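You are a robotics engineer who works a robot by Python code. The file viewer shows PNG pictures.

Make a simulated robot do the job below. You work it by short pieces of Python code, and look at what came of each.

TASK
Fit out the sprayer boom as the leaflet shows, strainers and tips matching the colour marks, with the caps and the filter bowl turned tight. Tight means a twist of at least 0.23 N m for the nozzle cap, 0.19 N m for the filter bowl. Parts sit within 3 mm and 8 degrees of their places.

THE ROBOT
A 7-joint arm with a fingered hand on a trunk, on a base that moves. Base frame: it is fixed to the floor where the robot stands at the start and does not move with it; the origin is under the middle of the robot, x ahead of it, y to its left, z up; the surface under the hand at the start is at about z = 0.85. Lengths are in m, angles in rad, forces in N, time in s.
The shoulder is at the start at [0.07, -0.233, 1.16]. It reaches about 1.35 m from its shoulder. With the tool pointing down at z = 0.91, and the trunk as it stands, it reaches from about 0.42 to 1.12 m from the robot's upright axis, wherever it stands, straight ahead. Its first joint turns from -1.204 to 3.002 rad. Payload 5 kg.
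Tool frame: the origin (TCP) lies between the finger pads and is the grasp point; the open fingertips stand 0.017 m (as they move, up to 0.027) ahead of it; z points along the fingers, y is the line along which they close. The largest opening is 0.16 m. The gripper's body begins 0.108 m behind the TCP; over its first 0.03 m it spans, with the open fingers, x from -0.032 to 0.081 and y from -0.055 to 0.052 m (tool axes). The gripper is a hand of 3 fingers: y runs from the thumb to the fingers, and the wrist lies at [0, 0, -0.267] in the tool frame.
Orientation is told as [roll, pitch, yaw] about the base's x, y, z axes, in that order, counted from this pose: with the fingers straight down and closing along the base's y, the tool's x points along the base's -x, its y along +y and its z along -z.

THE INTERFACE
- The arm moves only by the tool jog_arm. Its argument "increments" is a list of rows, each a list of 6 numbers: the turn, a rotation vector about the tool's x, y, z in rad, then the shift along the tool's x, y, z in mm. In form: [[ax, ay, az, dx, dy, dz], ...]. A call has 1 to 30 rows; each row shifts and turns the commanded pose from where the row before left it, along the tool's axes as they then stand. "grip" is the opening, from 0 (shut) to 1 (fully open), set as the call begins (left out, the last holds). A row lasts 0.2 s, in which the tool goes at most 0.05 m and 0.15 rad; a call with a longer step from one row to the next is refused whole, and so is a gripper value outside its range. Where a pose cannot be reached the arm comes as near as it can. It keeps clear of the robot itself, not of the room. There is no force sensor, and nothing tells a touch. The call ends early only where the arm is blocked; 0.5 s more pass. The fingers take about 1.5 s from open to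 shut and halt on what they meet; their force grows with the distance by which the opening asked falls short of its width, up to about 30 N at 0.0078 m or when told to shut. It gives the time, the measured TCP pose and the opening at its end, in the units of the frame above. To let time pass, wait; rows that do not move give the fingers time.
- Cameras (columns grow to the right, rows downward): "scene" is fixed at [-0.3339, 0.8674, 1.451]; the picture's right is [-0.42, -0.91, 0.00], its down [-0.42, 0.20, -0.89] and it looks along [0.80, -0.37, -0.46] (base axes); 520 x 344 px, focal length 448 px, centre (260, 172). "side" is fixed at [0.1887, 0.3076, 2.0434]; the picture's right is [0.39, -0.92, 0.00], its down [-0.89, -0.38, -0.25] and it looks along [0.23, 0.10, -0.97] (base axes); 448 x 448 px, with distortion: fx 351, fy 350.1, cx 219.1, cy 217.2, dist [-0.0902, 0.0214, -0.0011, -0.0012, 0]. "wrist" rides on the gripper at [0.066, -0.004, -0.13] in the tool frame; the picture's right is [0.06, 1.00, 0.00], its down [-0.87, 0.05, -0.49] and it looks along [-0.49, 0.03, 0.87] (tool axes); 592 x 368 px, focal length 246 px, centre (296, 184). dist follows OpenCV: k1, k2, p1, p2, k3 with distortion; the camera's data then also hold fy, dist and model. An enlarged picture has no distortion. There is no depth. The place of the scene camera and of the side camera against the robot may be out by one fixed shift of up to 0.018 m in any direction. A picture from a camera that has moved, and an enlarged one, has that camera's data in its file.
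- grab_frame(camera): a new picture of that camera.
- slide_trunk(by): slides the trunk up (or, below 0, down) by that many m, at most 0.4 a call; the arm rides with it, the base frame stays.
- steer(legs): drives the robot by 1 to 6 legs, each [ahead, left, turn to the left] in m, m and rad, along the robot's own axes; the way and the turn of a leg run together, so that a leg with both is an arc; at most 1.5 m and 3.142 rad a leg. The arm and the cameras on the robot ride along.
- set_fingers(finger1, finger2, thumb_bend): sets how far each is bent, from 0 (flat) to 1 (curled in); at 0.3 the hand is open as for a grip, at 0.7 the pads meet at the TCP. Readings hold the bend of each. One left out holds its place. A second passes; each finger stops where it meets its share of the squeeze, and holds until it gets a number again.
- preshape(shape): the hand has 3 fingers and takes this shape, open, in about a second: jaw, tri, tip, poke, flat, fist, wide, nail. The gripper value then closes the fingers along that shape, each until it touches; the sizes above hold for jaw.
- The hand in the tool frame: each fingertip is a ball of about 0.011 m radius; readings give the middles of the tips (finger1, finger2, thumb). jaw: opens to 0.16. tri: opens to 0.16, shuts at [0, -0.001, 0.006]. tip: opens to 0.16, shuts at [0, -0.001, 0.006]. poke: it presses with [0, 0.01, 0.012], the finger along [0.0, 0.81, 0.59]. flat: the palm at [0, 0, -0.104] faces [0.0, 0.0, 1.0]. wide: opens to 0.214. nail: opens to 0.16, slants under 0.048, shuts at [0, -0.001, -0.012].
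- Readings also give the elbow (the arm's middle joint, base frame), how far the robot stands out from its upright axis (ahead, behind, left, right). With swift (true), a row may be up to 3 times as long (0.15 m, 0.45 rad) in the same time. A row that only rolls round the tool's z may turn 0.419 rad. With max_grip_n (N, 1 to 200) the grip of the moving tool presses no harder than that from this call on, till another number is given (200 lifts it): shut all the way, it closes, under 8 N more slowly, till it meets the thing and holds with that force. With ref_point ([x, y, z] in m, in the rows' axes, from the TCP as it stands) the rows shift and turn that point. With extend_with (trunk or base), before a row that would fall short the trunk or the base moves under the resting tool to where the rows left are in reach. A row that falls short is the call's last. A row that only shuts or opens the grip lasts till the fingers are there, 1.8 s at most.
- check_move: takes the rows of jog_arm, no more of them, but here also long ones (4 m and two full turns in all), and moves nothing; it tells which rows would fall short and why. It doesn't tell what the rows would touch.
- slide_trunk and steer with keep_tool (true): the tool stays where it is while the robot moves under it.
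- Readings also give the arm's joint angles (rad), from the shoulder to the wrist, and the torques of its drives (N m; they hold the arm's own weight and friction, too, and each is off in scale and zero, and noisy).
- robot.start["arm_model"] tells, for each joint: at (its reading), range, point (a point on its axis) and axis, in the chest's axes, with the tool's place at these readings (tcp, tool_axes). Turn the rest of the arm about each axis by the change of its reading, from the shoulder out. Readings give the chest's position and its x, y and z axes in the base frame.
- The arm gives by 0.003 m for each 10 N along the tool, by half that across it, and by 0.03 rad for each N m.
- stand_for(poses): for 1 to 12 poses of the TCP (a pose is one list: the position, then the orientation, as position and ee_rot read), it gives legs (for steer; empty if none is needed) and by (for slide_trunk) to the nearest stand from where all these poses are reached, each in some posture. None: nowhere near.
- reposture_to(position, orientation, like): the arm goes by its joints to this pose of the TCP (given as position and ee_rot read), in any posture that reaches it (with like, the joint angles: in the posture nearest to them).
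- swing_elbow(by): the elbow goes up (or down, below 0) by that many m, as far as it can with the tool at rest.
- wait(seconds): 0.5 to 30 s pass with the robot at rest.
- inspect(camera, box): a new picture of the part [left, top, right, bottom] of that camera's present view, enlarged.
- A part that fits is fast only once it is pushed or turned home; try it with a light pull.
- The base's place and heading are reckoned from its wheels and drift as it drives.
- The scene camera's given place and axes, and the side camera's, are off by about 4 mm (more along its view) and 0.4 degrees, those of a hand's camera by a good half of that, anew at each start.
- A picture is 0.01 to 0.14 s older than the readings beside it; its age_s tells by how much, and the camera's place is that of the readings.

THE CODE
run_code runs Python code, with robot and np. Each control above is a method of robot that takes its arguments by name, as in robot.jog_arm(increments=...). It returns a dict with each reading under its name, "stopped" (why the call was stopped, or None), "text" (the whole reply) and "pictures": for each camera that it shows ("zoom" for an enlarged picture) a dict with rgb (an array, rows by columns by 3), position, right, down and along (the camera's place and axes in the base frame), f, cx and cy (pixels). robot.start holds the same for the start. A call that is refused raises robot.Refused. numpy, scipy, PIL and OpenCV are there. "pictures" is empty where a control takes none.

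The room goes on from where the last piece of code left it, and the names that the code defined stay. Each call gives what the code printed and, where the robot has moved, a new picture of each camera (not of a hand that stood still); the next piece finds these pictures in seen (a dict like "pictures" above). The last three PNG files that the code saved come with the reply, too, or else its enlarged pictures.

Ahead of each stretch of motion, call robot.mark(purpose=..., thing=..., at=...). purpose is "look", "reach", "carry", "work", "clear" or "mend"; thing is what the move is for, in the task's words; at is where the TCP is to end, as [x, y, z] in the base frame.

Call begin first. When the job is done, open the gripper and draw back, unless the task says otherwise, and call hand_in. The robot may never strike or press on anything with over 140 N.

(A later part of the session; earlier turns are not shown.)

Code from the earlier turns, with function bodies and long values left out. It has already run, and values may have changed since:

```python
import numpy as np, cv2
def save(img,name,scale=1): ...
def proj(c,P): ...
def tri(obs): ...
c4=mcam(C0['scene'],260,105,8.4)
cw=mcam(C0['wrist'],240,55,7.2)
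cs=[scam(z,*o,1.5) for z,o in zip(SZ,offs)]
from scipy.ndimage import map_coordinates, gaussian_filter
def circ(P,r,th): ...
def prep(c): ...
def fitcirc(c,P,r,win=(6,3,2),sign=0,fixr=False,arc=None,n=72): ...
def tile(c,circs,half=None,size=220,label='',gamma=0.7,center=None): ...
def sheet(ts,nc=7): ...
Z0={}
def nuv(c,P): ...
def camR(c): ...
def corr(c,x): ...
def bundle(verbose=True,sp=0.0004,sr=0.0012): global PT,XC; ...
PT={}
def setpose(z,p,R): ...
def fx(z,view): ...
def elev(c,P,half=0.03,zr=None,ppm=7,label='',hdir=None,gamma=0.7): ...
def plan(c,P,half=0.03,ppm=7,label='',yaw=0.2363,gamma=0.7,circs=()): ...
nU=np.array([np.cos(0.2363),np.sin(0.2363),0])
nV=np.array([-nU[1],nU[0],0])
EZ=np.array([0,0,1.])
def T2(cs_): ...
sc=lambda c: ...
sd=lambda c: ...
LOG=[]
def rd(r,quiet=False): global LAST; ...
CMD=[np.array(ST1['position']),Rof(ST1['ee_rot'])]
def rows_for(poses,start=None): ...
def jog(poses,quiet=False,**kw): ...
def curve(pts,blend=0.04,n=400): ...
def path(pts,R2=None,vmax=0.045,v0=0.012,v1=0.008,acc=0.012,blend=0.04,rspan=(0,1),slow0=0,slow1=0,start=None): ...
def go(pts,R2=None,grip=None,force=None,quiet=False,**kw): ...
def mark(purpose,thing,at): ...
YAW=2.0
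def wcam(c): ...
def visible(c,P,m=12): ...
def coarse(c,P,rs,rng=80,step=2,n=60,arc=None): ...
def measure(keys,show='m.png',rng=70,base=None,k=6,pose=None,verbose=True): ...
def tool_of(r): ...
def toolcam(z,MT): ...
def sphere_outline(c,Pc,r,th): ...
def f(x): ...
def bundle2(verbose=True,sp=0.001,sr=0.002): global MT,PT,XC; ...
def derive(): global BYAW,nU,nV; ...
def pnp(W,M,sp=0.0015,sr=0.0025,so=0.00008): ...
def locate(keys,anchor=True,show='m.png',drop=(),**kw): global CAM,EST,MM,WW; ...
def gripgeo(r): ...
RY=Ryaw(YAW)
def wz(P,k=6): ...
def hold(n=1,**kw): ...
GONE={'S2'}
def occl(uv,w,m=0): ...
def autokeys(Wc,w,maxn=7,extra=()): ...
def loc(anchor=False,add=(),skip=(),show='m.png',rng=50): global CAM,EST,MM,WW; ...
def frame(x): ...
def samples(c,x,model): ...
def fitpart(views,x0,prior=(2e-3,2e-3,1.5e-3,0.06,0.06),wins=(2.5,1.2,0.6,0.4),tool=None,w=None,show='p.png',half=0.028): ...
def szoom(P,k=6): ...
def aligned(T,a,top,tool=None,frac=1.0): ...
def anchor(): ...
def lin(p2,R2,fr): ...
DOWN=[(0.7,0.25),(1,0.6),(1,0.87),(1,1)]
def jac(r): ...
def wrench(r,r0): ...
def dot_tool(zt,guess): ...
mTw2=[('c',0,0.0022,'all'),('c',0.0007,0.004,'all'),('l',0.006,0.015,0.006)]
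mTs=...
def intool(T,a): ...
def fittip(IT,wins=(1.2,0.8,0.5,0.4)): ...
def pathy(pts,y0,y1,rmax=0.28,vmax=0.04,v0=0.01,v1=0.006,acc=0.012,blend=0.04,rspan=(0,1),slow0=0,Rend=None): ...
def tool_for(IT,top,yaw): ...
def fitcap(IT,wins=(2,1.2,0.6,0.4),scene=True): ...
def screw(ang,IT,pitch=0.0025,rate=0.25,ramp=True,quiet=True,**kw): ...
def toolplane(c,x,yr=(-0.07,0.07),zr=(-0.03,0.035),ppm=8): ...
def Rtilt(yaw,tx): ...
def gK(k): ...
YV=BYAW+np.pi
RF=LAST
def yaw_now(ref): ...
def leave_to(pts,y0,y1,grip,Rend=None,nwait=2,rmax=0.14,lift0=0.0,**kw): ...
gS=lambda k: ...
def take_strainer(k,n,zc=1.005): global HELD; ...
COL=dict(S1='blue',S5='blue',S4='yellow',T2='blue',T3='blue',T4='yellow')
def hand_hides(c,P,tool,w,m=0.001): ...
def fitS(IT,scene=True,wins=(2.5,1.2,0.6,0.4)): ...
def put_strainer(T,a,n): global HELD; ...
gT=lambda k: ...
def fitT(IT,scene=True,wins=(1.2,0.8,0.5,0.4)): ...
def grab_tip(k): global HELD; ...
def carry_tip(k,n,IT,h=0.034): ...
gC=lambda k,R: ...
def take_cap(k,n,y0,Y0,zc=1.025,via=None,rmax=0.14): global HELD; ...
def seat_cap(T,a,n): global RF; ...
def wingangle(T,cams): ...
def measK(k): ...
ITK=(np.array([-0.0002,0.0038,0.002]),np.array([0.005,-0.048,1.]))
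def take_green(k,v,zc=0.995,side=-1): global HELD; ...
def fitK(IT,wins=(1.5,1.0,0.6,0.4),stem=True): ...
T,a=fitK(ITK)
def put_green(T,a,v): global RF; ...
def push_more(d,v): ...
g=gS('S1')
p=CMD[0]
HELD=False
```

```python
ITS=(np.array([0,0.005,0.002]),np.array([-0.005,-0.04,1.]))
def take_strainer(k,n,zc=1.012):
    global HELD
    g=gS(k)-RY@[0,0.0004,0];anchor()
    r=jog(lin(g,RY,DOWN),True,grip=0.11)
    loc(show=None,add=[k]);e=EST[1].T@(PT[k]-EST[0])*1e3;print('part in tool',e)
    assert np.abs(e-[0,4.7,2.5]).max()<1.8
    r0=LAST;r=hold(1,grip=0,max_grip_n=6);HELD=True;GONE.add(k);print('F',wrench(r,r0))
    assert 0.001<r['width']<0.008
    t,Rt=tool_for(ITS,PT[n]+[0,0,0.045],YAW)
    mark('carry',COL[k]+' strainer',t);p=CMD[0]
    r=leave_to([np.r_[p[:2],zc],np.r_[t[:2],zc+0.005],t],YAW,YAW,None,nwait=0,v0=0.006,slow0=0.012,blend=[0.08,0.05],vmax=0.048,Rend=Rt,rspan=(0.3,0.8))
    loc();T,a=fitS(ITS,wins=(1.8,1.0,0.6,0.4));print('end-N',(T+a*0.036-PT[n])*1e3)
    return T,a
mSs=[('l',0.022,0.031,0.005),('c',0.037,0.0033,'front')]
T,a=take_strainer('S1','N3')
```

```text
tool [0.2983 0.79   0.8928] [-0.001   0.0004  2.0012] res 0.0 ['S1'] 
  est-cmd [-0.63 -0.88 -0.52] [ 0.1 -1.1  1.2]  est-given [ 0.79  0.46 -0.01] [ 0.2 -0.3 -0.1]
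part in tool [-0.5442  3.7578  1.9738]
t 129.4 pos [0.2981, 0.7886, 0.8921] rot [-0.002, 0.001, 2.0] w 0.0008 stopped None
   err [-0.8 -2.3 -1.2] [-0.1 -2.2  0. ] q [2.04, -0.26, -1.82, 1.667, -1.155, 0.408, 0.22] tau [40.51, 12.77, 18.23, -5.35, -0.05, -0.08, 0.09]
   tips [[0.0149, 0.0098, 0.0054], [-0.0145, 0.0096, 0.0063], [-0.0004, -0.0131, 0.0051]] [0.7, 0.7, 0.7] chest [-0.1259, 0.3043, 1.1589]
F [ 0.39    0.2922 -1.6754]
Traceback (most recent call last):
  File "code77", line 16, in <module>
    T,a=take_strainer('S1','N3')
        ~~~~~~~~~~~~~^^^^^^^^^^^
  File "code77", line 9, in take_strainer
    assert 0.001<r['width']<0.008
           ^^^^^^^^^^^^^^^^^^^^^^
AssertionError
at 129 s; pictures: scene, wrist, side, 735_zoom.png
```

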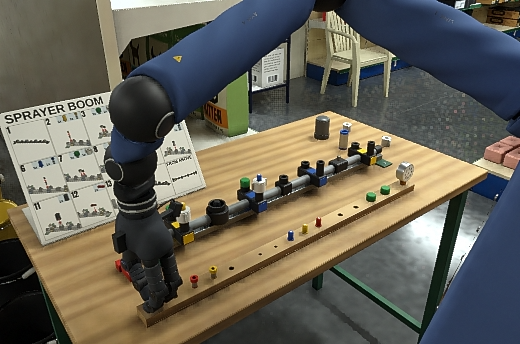

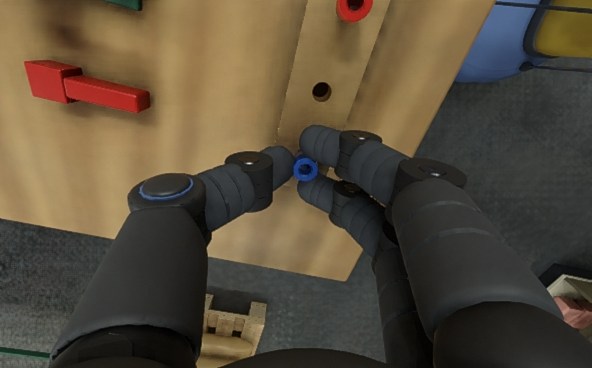

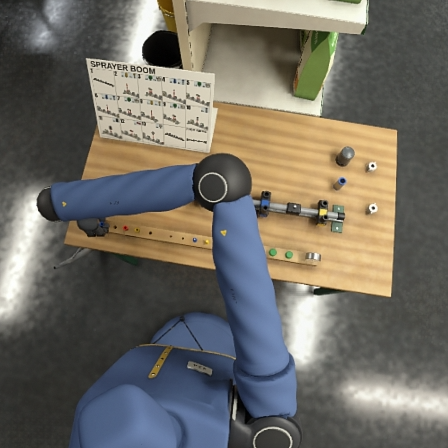

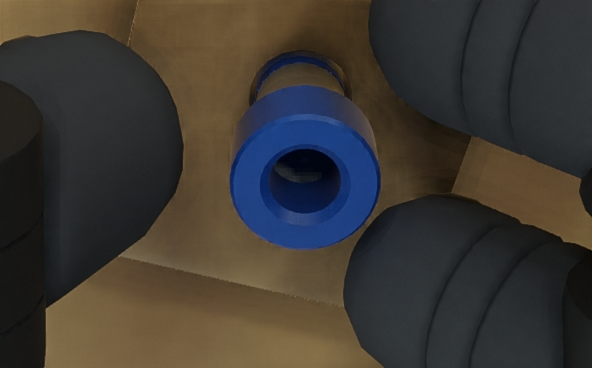

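```python
def carry_strainer(k,n,zc=1.012):
    t,Rt=tool_for(ITS,PT[n]+[0,0,0.045],YAW)
    mark('carry',COL[k]+' strainer',t);p=CMD[0]
    r=leave_to([np.r_[p[:2],zc],np.r_[t[:2],zc+0.005],t],YAW,YAW,None,nwait=0,v0=0.006,slow0=0.012,blend=[0.08,0.05],vmax=0.048,Rend=Rt,rspan=(0.3,0.8))
    loc();T,a=fitS(ITS,wins=(1.8,1.0,0.6,0.4));print('end-N',(T+a*0.036-PT[n])*1e3)
    return T,a
T,a=carry_strainer('S1','N3')
```

```text
t 134.3 pos [0.5521, 0.296, 0.9856] rot [0.035, 0.006, 2.003] w 0.0006 stopped None
   err [-1.9 -1.   0. ] [ 1.2 -5.   2.9] q [2.279, 0.623, -2.112, 2.061, -1.248, 0.475, -0.389] tau [40.0, -9.19, 17.96, -5.48, -0.28, 0.02, 0.08]
   tips [[0.0149, 0.0098, 0.0054], [-0.0148, 0.0109, 0.0062], [0.0001, -0.0125, 0.0045]] [0.7, 0.7, 0.7] chest [-0.126, 0.2997, 1.1603]
tool [0.5523 0.297  0.9865] [0.034  0.0059 2.0025] res 0.03 ['V3', 'T4', 'T3'] 
  est-cmd [-1.7   0.04  0.95] [ 1.7 -5.8  2.4]  est-given [1.79 0.6  0.68] [ 1.8 -0.4  1.1]
part top [0.5471 0.2947 0.9851] lean deg [0.45 0.5 ] | in tool [-0.15  5.69  1.61] [-0.61 -2.57]
end-N [-2.0857  0.2023 10.3355]
at 134 s; pictures: scene, wrist, side, m.png, p.png
```

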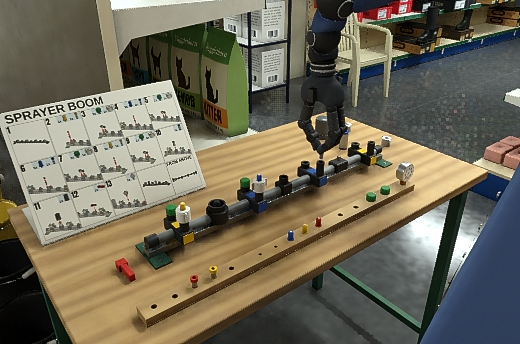

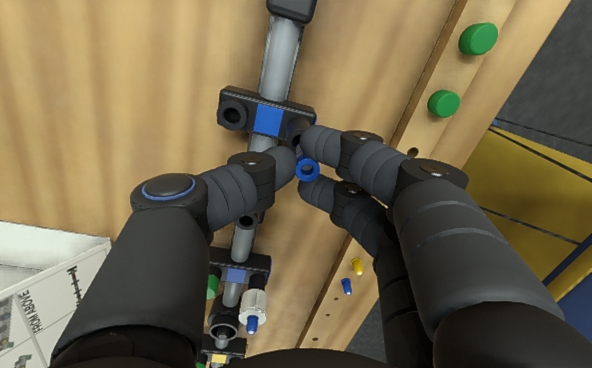

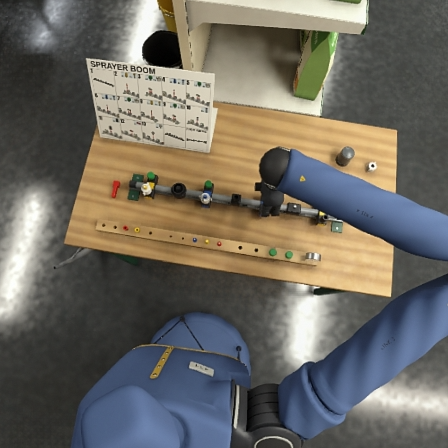

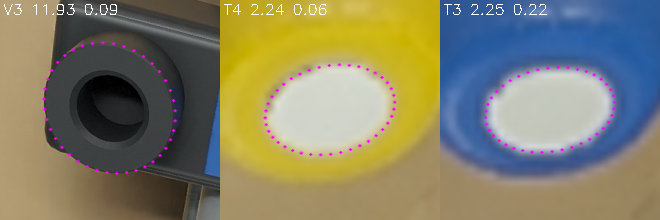

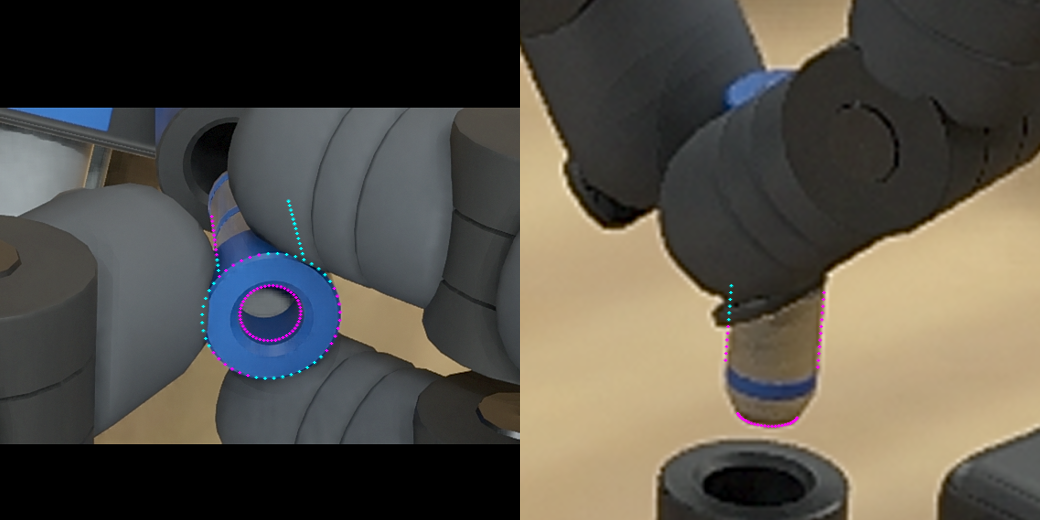

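```python
intool0=intool(T,a)
F=put_strainer(T,a,'N3')
assert np.linalg.norm(F)<5
TOFF=np.array([-0.0078,0.0,0])
gT=lambda k:PT[k]+[0,0,-0.0006]-RY@TOFF
g=gT('T3');p=CMD[0]
mark('reach','blue tip',g)
r=leave_to([p+[0,0,0.04],np.r_[g[:2],0.985],g+[0,0,0.024]],YAW,YAW,0.13,blend=[0.025,0.06],nwait=3,vmax=0.048)
HELD=False;GONE.add('N3')
loc()
save(elev(szoom(PT['N3']),PT['N3'],half=0.03,zr=(0.92,0.97),ppm=10),'b.png')
```

```text
F [-0.0878 -0.3773 -0.6413] w 0.0007 [[0.0149, 0.0098, 0.0054], [-0.0148, 0.0109, 0.0062], [0.0001, -0.0125, 0.0045]]
tool [0.5538 0.2965 0.9585] [0.0457 0.0079 2.0028] res 0.11 ['V3', 'G', 'T4', 'T3'] 
  est-cmd [-0.81 -0.58 -0.67] [-1.4  5.1  0.3]  est-given [ 1.76  0.47 -0.41] [0.3 5.4 0.7]
top-N [-0.8867 -0.6602 18.3628]
t 139.7 pos [0.3716, 0.4631, 0.9142] rot [0.002, 0.006, 1.998] w 0.0215 stopped None
   err [-2.  -4.   0.8] [-6.3 -0.7 -2. ] q [2.145, 0.305, -1.923, 2.251, -1.107, 0.323, 0.188] tau [38.84, 0.43, 16.29, -4.1, -0.09, -0.06, 0.03]
   tips [[0.0155, 0.0202, 0.006], [-0.0151, 0.0212, 0.0061], [-0.0001, -0.0218, 0.004]] [0.65, 0.65, 0.65] chest [-0.1251, 0.3024, 1.1588]
tool [0.3731 0.4648 0.9149] [0.0048 0.006  1.9986] res 0.05 ['T3', 'T4', 'T5', 'S4'] 
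  est-cmd [-0.47 -2.37  1.48] [-7.4  1.9 -1.4]  est-given [1.   0.51 2.26] [ 1.6  0.1 -1.7]
at 140 s; pictures: scene, wrist, side, m.png, b.png
```

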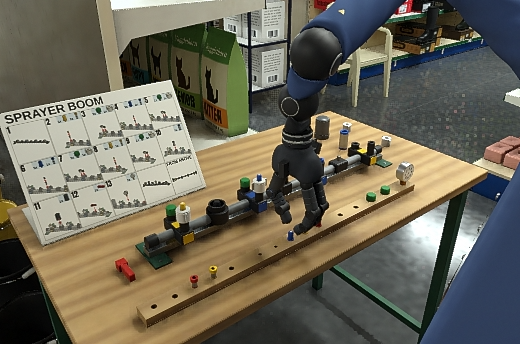

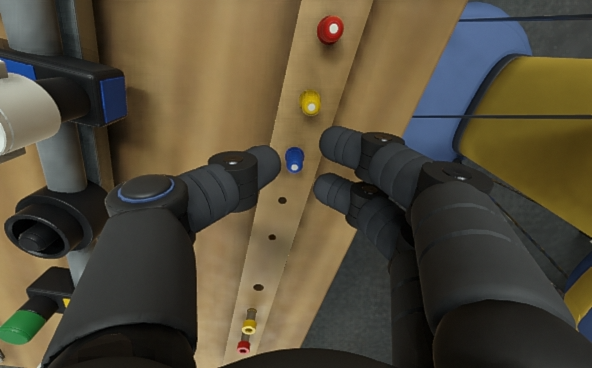

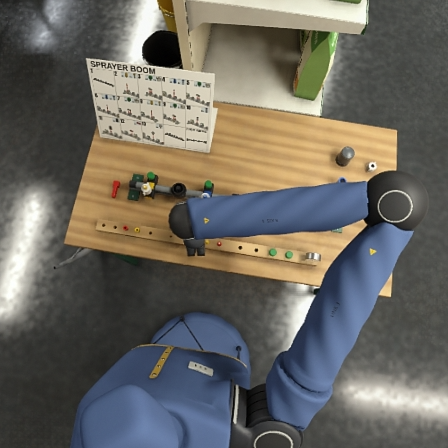

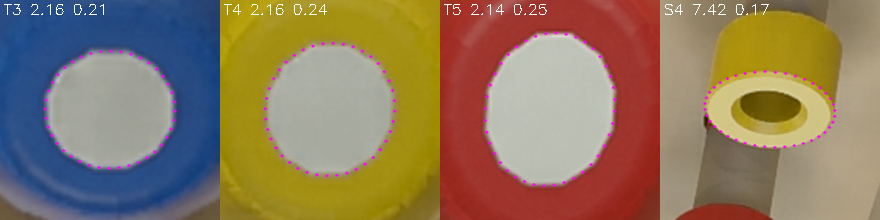

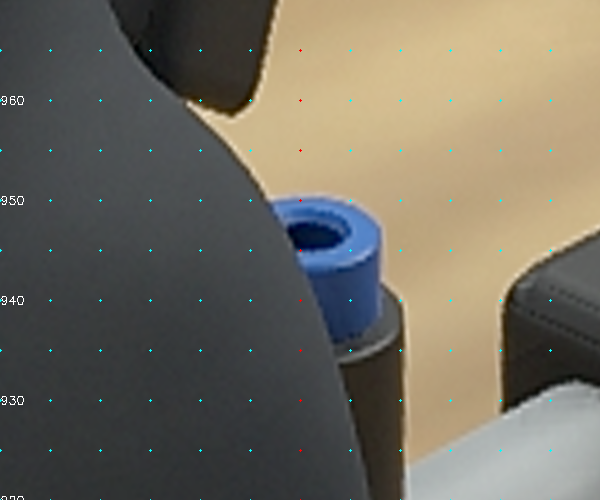

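```python
def grab_tip(k):
    global HELD
    g=gT(k);anchor()
    r=jog(lin(g,RY,DOWN),True)
    loc(show=None);e=EST[1].T@(PT[k]-EST[0])*1e3;print('part in tool',e)
    assert np.abs(e-[-7.8,0,-0.6]).max()<1.6
    r0=LAST;r=rd(robot.set_fingers(finger2=0.686,thumb_bend=0.686));HELD=True;GONE.add(k);print('F',wrench(r,r0))
    loc(show=None)
    T,a=fitT((e/1e3,EZ),scene=False);print('moved',(T-PT[k])*1e3)
    return T,a
mTw3=mTw2+[('c',0.0183,0.0074,'front'),('c',0.021,0.0074,'front')]
def _hh(c,P,tool,w,m=0.001):
    p,R=tool;o=R.T@(c['position']-p);Q=(P-p)@R;hid=np.zeros(len(P),bool);ft=np.array(LAST['fingertips']);balls=[]
    if w>0.15: return hid
    for t in np.linspace(0,1,6):
        for xs,yf in((0.015,ft[0,1]),(-0.015,ft[1,1])):
            balls+=[((xs,yf+0.022*t,0.006-0.011*t),0.0105+0.002*t),((xs,yf+0.022+0.018*t,-0.005-0.03*t),0.014),((xs,yf+0.012*t,0.0135-0.006*t),0.0055)]
        yt=ft[2,1]
        balls+=[((0,yt-0.018*t,0.0045-0.019*t),0.0118+0.002*t),((0,yt-0.018-0.02*t,-0.0145-0.03*t),0.015)]
    d=Q-o;L=np.linalg.norm(d,axis=1);d=d/L[:,None]
    for b,r in balls:
        b=np.array(b)-o;tt=np.clip(d@b,0,L);hid|=np.linalg.norm(d*tt[:,None]-b,axis=1)<r+m
    return hid
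T,a=grab_tip('T3')
```

```text
tool [0.3735 0.4684 0.8887] [-0.0015 -0.0007  1.9987] res 0.05 ['T3', 'T4', 'T5'] 
  est-cmd [-0.05  1.27 -0.75] [ 1.2 -1.1 -1.3]  est-given [ 0.98  0.45 -0.35] [ 0.6 -0.2 -0.1]
part in tool [-6.6223  0.492  -1.3485]
t 142.1 pos [0.3722, 0.4677, 0.8905] rot [-0.005, -0.002, 1.996] w 0.0259 stopped None
   err [-1.4  0.6  1.1] [ 3.9 -3.7 -4. ] q [2.11, 0.291, -1.948, 2.251, -1.091, 0.265, 0.194] tau [39.04, 0.17, 16.15, -0.86, 0.1, 0.6, 0.07]
   tips [[0.0155, 0.0202, 0.006], [-0.0142, 0.0144, 0.0053], [0.0004, -0.0176, 0.0067]] [0.65, 0.68, 0.68] chest [-0.1248, 0.3025, 1.1591]
F [ 0.4989 -2.5365 -2.5269]
tool [0.3743 0.4687 0.8894] [-0.0047 -0.0007  1.9965] res 0.01 ['T4', 'T5'] 
  est-cmd [ 0.76  1.54 -0.05] [ 2.6 -4.  -3.5]  est-given [-0.07  0.49 -0.75] [ 0.2 -0.   0.4]
part top [0.3706 0.4739 0.8907] lean deg [-0.33  0.39] | in tool [-6.28  1.22 -1.35] [-0.45  0.41]
moved [ 0.2965 -0.3461  0.7022]
at 142 s; pictures: scene, wrist, side, p.png
```

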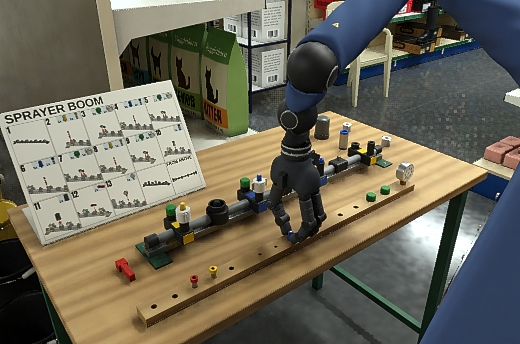

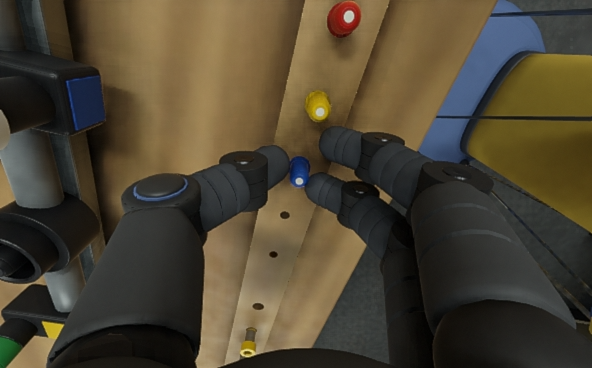

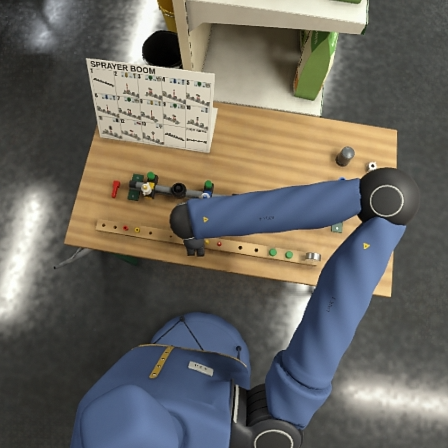

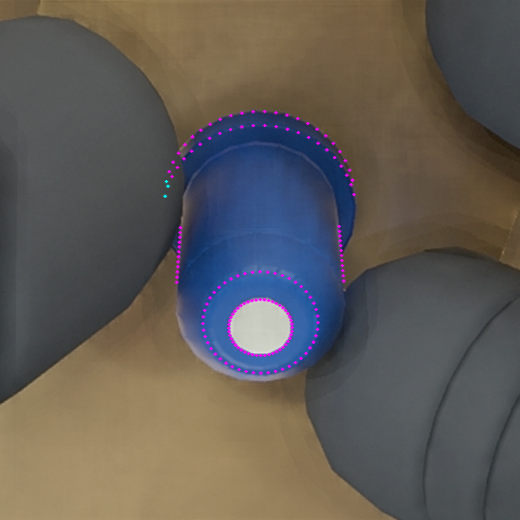

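```python
r0=LOG[-2]
p1=CMD[0]+[0,0,0.0017]+CMD[1]@[0.001,0.0,0]
r=jog([(p1,CMD[1]),(p1,CMD[1])]);print('F',wrench(r,r0))
loc(show=None)
e=EST[1].T@(PT['T3']-EST[0]);print(e*1e3)
T,a=fitT((e,EZ),scene=False);print('moved',(T-PT['T3'])*1e3)
```

```text
t 143.0 pos [0.3734, 0.4672, 0.8902] rot [-0.002, -0.002, 1.999] w 0.0273 stopped None
   err [-0.6  1.  -0.9] [ 2.7 -1.  -1. ] q [2.112, 0.295, -1.946, 2.251, -1.091, 0.271, 0.19] tau [40.67, 0.11, 16.59, -3.58, -0.21, 0.03, 0.05]
   tips [[0.0155, 0.0202, 0.006], [-0.015, 0.0139, 0.0059], [-0.0002, -0.0179, 0.0048]] [0.65, 0.68, 0.67] chest [-0.1249, 0.3024, 1.1591]
F [ 0.1165  0.1041 -0.2071]
tool [0.3746 0.468  0.8907] [ 0.0003 -0.0016  1.9986] res 0.03 ['T4', 'T5'] 
  est-cmd [ 0.62  1.75 -0.4 ] [ 1.4  0.9 -1.4]  est-given [ 0.17  0.13 -0.01] [-0.1 -0.1 -1.2]
[-7.4644  1.3066  0.7085]
part top [0.3719 0.4739 0.89  ] lean deg [-2.25 -0.29] | in tool [-6.51 -0.01  0.68] [-0.57  2.15]
moved [ 1.5953 -0.3251  0.0265]
at 143 s; pictures: scene, wrist, side, p.png
```

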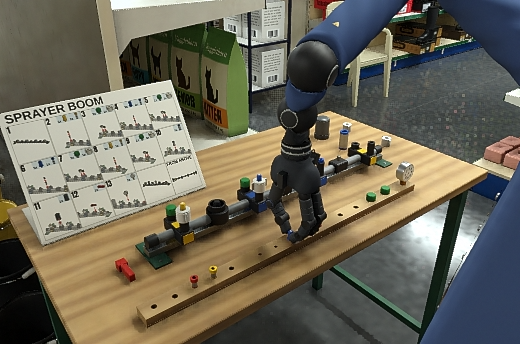

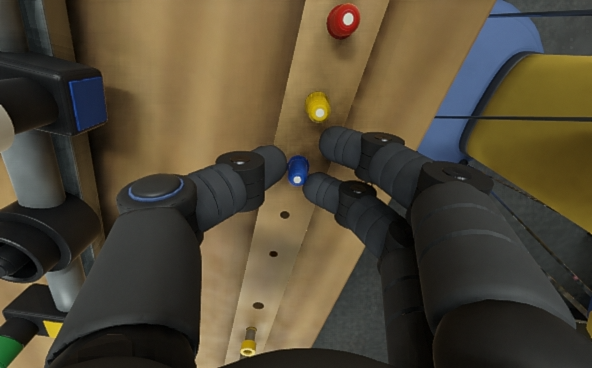

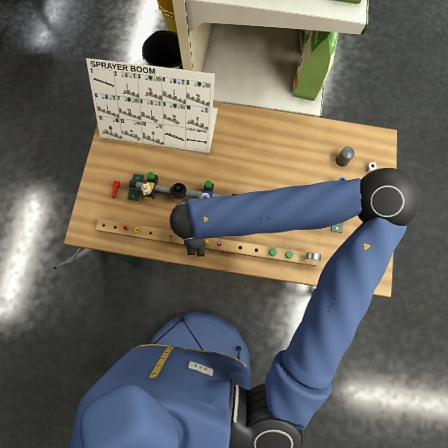

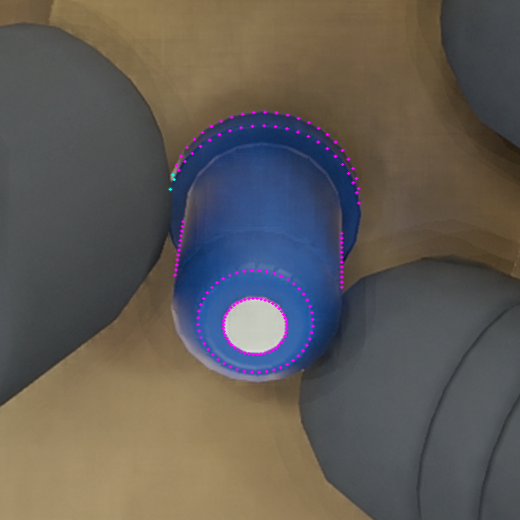

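```python
p1=CMD[0]-[0,0,0.0011]
r=jog([(p1,CMD[1])],True)
r=rd(robot.set_fingers(thumb_bend=0.692));print('F',wrench(r,r0))
loc(show=None)
e=EST[1].T@(PT['T3']-EST[0]);print(e*1e3)
T,a=fitT((e,EZ),scene=False);print('moved',(T-PT['T3'])*1e3)
```

```text
t 144.6 pos [0.3727, 0.4662, 0.8888] rot [-0.002, -0.002, 1.999] w 0.0234 stopped None
   err [-1.3 -0.  -1.2] [ 2.7 -1.  -1. ] q [2.11, 0.293, -1.948, 2.251, -1.091, 0.269, 0.19] tau [40.07, 0.98, 16.61, -3.62, -0.08, -0.03, 0.04]
   tips [[0.0155, 0.0202, 0.006], [-0.0152, 0.0136, 0.0072], [0.0002, -0.0142, 0.0055]] [0.65, 0.68, 0.68] chest [-0.1249, 0.3024, 1.1591]
F [ 0.49    0.2605 -0.7432]
tool [0.3745 0.4679 0.8891] [-0.0012 -0.0007  1.9978] res 0.01 ['T4', 'T5'] 
  est-cmd [ 0.52  1.69 -0.88] [ 1.1 -0.8 -2.2]  est-given [ 0.43 -0.14  1.19] [-0.  -0.1 -0.2]
[-7.4779  1.1884 -0.8777]
part top [0.3697 0.4734 0.89  ] lean deg [2.2  0.78] | in tool [-7.02  2.14 -0.88] [ 0.23 -2.26]
moved [-0.6761 -0.8128  0.0019]
at 145 s; pictures: scene, wrist, side, p.png
```

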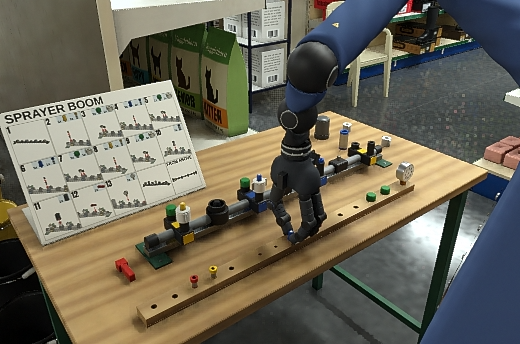

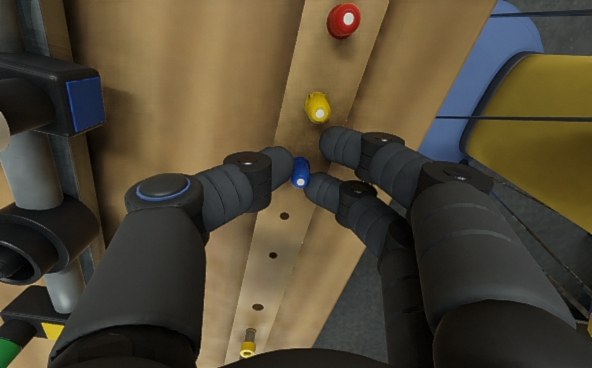

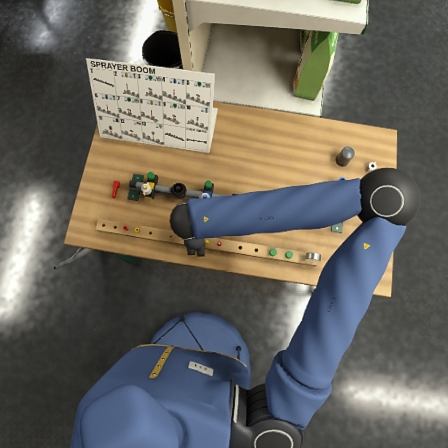

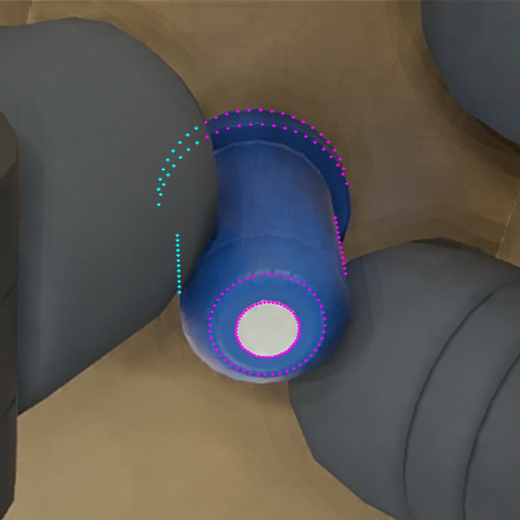

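```python
IT=intool(T,a);anchor()
mark('carry','blue tip',PT['N3']+[0,0,0.042])
r=jog(lin(CMD[0]+[0,0,0.0045],CMD[1],[(1,0.5),(1,1)]))
loc(show=None);T,a=fitT(IT,scene=False);print('moved',(T-PT['T3'])*1e3)
```

```text
t 145.4 pos [0.3738, 0.4665, 0.8935] rot [-0.002, -0.002, 1.999] w 0.0234 stopped None
   err [-0.7 -1.4 -0.1] [ 1.6 -0.2  1.2] q [2.115, 0.297, -1.943, 2.251, -1.094, 0.276, 0.19] tau [40.09, 1.08, 16.6, -3.67, -0.1, 0.1, 0.0]
   tips [[0.0155, 0.0202, 0.006], [-0.0146, 0.0145, 0.0059], [-0.0004, -0.0141, 0.0035]] [0.65, 0.68, 0.68] chest [-0.1249, 0.3024, 1.1591]
tool [0.3748 0.4675 0.8931] [-0.0017 -0.0005  1.9973] res 0.0 ['T4', 'T5'] 
  est-cmd [ 0.22 -0.36 -0.53] [ 0.1 -0.5 -0.5]  est-given [1.4  0.49 0.06] [ 0.1 -0.4 -0.1]
part top [0.3699 0.4729 0.894 ] lean deg [2.49 1.8 ] | in tool [-6.92  2.16 -0.9 ] [-0.57 -2.91]
moved [-0.4245 -1.2734  3.9874]
at 145 s; pictures: scene, wrist, side, p.png
```

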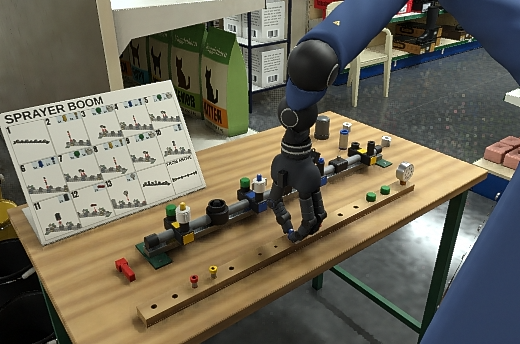

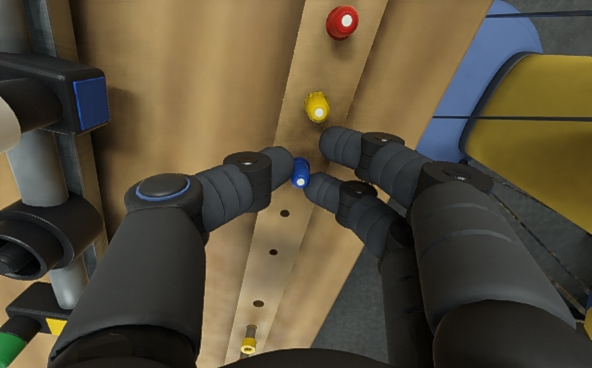

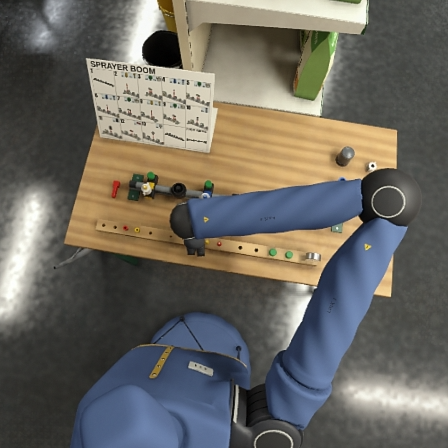

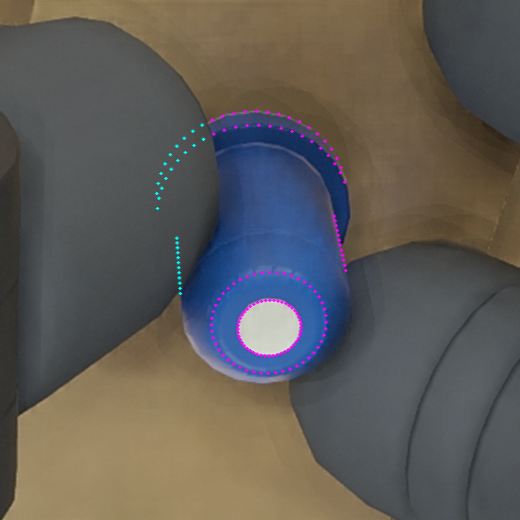

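```python
def carry_tip(k,n,IT,h=0.033,v0=0.006):
    q='Q'+n[1];PT[q]=PT[n]+[0,0,0.008];GONE.add(q)
    anchor()
    t,Rt=tool_for(IT,PT[q]+[0,0,h],YAW)
    mark('carry',COL[k]+' tip',t);p=CMD[0]
    r=leave_to([np.r_[p[:2],1.0],np.r_[t[:2],t[2]+0.022],t],YAW,YAW,None,nwait=0,v0=v0,slow0=0.003,blend=[0.08,0.04],vmax=0.045,Rend=Rt,rspan=(0.2,0.7))
    loc();T,a=fitT(IT);print('pin end-Q',(T+a*0.0268-PT[q])*1e3)
    zs=szoom(PT[q]);P,rr,e=fitcirc(zs,PT[q],0.00745,win=(3,2));print('strainer top in scene',(P-PT[q])*1e3,rr)
    save(elev(zs,PT[q],half=0.025,zr=(0.93,0.98),ppm=10),'b.png')
    return T,a
IT=intool(T,a)
T,a=carry_tip('T3','N3',IT)
```

```text
t 148.0 pos [0.5512, 0.2896, 0.977] rot [0.053, 0.004, 1.999] w 0.0233 stopped None
   err [-3.   0.2 -1.8] [ 4.6  4.5 -1.3] q [2.271, 0.628, -2.124, 2.058, -1.246, 0.478, -0.398] tau [40.34, -9.8, 18.26, -5.54, -0.21, 0.05, 0.08]
   tips [[0.0155, 0.0202, 0.006], [-0.0146, 0.0145, 0.0059], [-0.0004, -0.0141, 0.0035]] [0.65, 0.68, 0.68] chest [-0.1254, 0.2998, 1.1601]
tool [0.5534 0.2912 0.9771] [0.0579 0.0047 2.0005] res 0.09 ['V3', 'G', 'T5', 'T4'] 
  est-cmd [-0.8   1.75 -1.77] [1.9 8.7 0.2]  est-given [1.04 1.13 0.04] [-1.6  5.6  0.3]
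part top [0.5486 0.2969 0.9781] lean deg [-0.49 -1.9 ] | in tool [-7.24  2.07 -0.94] [ 1.26 -2.08]
pin end-Q [-1.071   1.1874  4.5312]
strainer top in scene [-0.609  -0.3756  0.    ] 0.007399870218396416
at 148 s; pictures: scene, wrist, side, m.png, p.png, b.png
```

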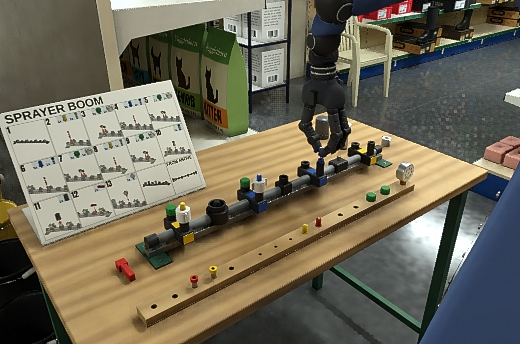

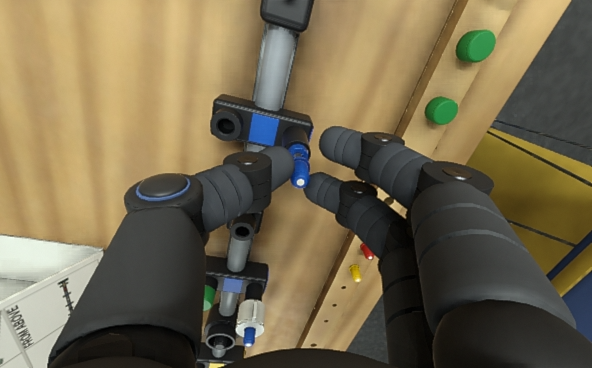

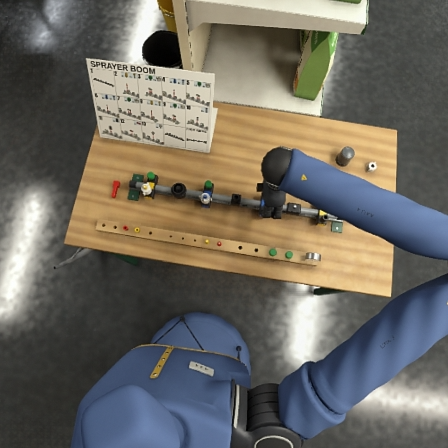

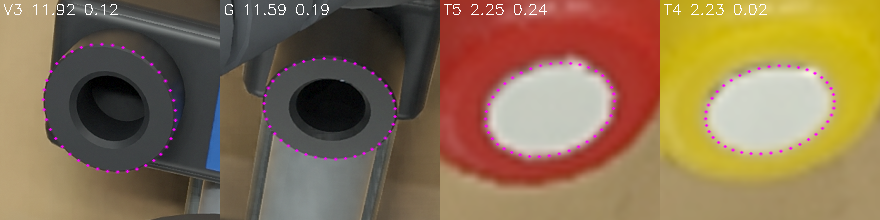

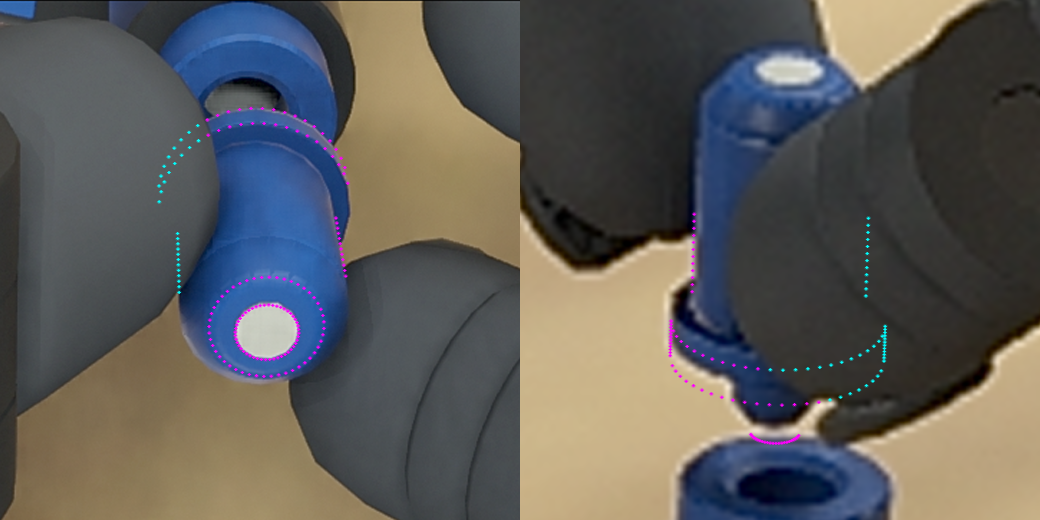

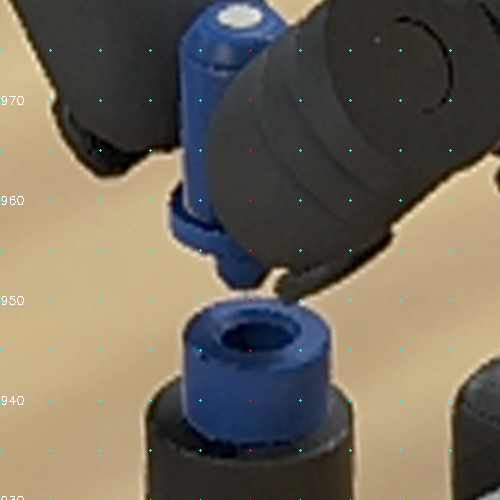

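```python
mTs2=mTs+[('c',0,0.0022,'all')]
def fitT2(IT,wins=(1.0,0.7,0.5,0.4)):
    a0=EST[1]@IT[1]
    P,r_,z=dot_tool(IT[0][2],IT[0][:2]);zc=wz(P-[0,0,0.01]);zc['geo']=True
    zs=szoom(P-[0,0,0.02])
    # white dot in the scene picture: brightest whitish blob near the prediction
    im=zs['rgb'].astype(float);mn,mx=im.min(-1),im.max(-1);u,v=proj(zs,P)
    yy,xx=np.mgrid[:im.shape[0],:im.shape[1]];ppm=zs['f']/((P-zs['position'])@zs['along'])
    sc_=gaussian_filter(mn*(mn>0.72*mx),2)*(np.hypot(xx-u,yy-v)<0.004*ppm)
    j,i=np.unravel_index(sc_.argmax(),sc_.shape)
    P2,e=tri([(zs,(i+0.5,j+0.5)),(z,proj(z,P))]);print('dot',(P2-P)*1e3,np.round(np.array(e)*1e3,2),sc_.max().round())
    if sc_.max()>90 and max(e)<0.0006: P=P2
    return fitpart([(zc,mTw3),(zs,mTs2)],np.r_[P,a0[:2]/-a0[2]],prior=(1e-3,1e-3,1e-3,0.06,0.06),wins=wins,half=0.018,w=-1)
T,a=fitT2(IT)
zw=wz(PT['Q3']);zw['geo']=True
Tq,aq=fitpart([(zw,[('c',0,0.00745,'front'),('c',0,0.0043,'front')]),(szoom(PT['Q3']),[('c',0,0.00745,'all'),('c',0,0.0043,'all')])],np.r_[PT['Q3'],0,0],prior=(.6e-3,.6e-3,.1e-3,1e-3,1e-3),wins=(0.8,0.5,0.4),half=0.014,w=-1,show='q.png')
print('strainer',(Tq-PT['Q3'])*1e3,'pin end-Q',(T+a*0.0268-Tq)*1e3)
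```

```text
dot [ 0.335  -0.443   0.9952] [0.01 0.01] 131.0
part top [0.5489 0.2965 0.9791] lean deg [-0.03 -1.45] | in tool [-6.7   2.02 -1.97] [ 1.04 -2.69]
part top [0.5489 0.2948 0.9471] lean deg [-0.  0.] | in tool [-5.34  0.91 30.04] [-0.27 -3.32]
strainer [-0.572  -0.0418  0.3267] pin end-Q [0.0359 1.0019 5.2295]
at 148 s; pictures: p.png, q.png
```

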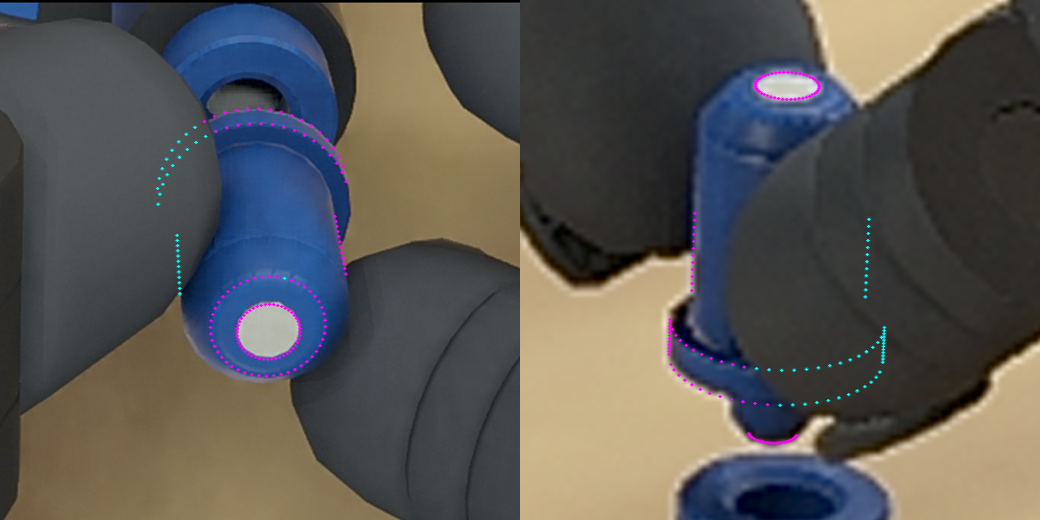

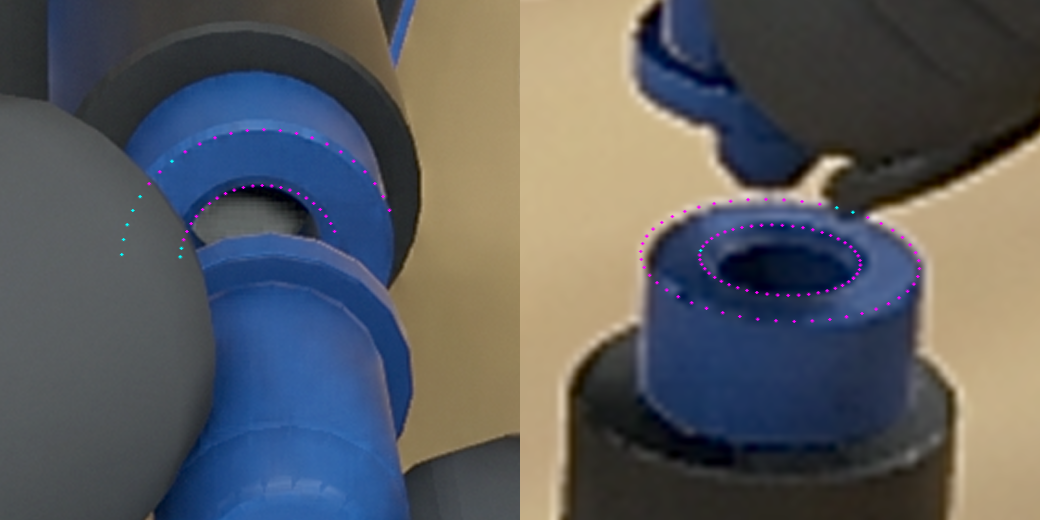

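```python
def put_tip(T,a,Tq):
    IT=intool(T,a);anchor();r0=LAST
    d=Tq-(T+0.024*a);d[2]=(Tq-(T+0.021*a))[2]-0.0003
    r=jog(lin(CMD[0]+d,CMD[1],[(1.2,0.15),(1.15,0.42),(1,0.7),(1,0.9),(1,1)]),True)
    print('F',wrench(r,r0))
    loc(show=None);T,a=fitT2(IT);fq=(T+0.021*a-Tq)*1e3;print('flange-Q',fq)
    return T,a,fq
T,a,fq=put_tip(T,a,Tq)
```

```text
F [-0.1956 -0.2692 -1.0349]
tool [0.5533 0.2876 0.967 ] [0.051  0.0057 1.9981] res 0.03 ['G', 'T5', 'T4'] 
  est-cmd [-0.06 -2.52  1.25] [ 1.9 -6.8 -2.3]  est-given [2.34 0.58 1.72] [0.5 0.2 0.2]
dot [-0.3208  0.6602 -1.209 ] [0.13 0.13] 128.0
part top [0.5485 0.2934 0.9679] lean deg [0.04 0.17] | in tool [-7.29  2.08 -0.82] [-0.46 -3.03]
flange-Q [-0.3888 -1.356  -0.2302]
at 149 s; pictures: scene, wrist, side, p.png
```

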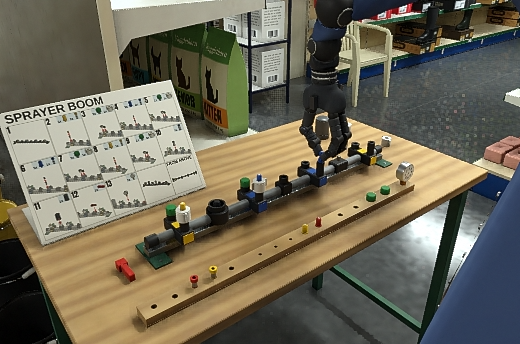

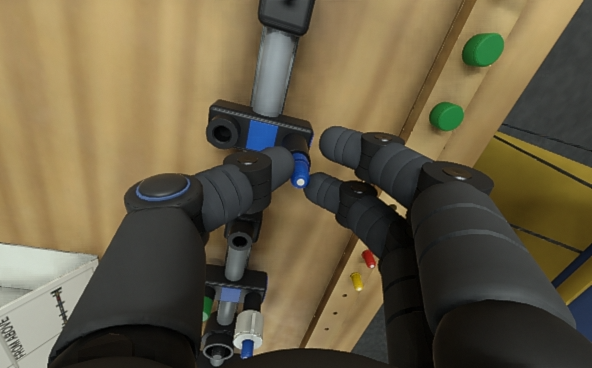

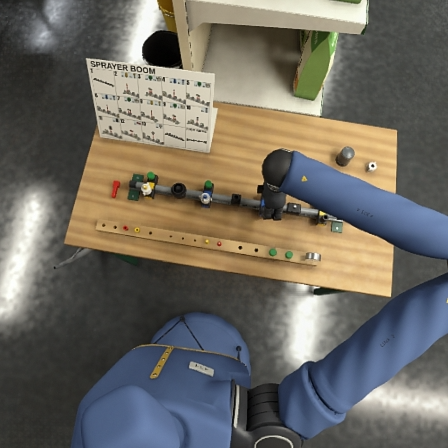

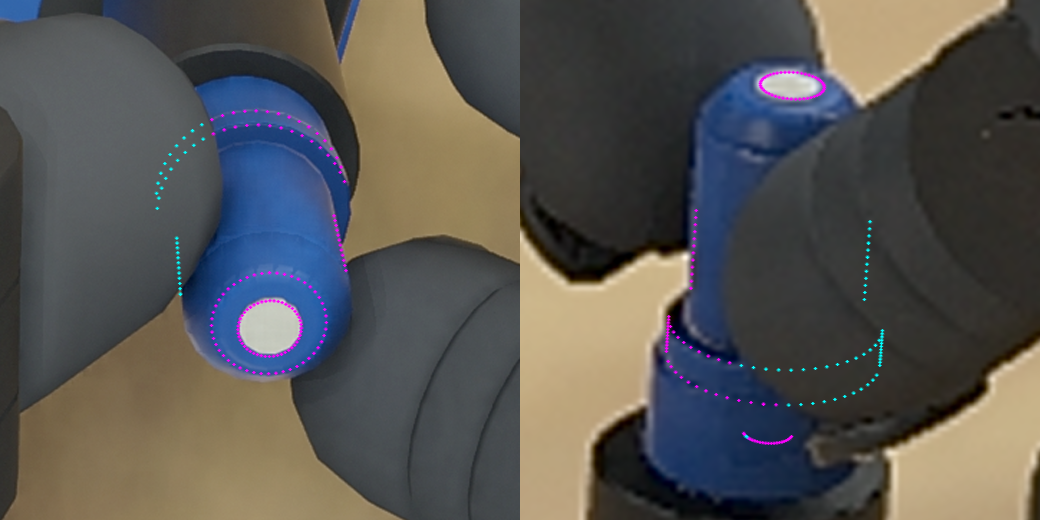

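```python
p,R=CMD[0].copy(),CMD[1].copy()
mark('clear','blue tip',p+[0,0,0.035])
r=jog([(p,R)],grip=0.17)
assert r['fingertips'][1][1]>0.021 and r['fingertips'][2][1]<-0.021
r=jog([(p+[0,0,0.008],R),(p+[0,0,0.022],R),(p+[0,0,0.038],RY)],True);HELD=False
loc(show=None)
save(elev(szoom(PT['Q3']),PT['Q3'],half=0.025,zr=(0.93,0.98),ppm=10),'b.png')
TABZ=PT['cC'][2]-0.026
Pb,e=tri([(sc(c4),(527,108)),(sd(cs[4]),(382,165)),(fx(cw,'wrist'),(638,1255))]);print(Pb,e,TABZ)
zb=sc(Z0['scene','bowl'])
ze=sc(Z0['scene','el'])
save(np.hstack([elev(zb,Pb,half=0.035,zr=(0.835,0.935),ppm=7),elev(ze,PT['el'],half=0.035,zr=(0.835,0.935),ppm=7),elev(sc(Z0['scene','gauge']),PT['K4']-nV*0.079,half=0.035,zr=(0.845,0.945),ppm=7)]),'a.png')
```

```text
t 150.6 pos [0.5525, 0.287, 0.9662] rot [0.051, 0.007, 2.0] w 0.0274 stopped None
   err [-0.9 -3.1  0.5] [ 0.8 -7.3 -0.4] q [2.257, 0.634, -2.129, 2.063, -1.243, 0.459, -0.398] tau [39.96, -10.17, 18.23, -5.21, -0.17, 0.0, 0.03]
   tips [[0.0151, 0.0241, 0.0062], [-0.0152, 0.0239, 0.006], [-0.0005, -0.0243, 0.0047]] [0.63, 0.63, 0.63] chest [-0.1256, 0.2998, 1.1601]
tool [0.5529 0.2868 1.0057] [-0.005   0.0022  1.9991] res 0.01 ['V3', 'T5', 'T4'] 
  est-cmd [-0.47 -3.33  1.94] [ 0.1 -5.4 -0.9]  est-given [2.65 1.06 0.72] [ 0.4 -1.1 -0.3]
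[0.8607 0.0962 0.9183] [np.float64(0.0006068600159183188), np.float64(0.0013329246751008562), np.float64(0.0011236694729109533)] 0.848800310108316
at 152 s; pictures: scene, wrist, side, b.png, a.png
```

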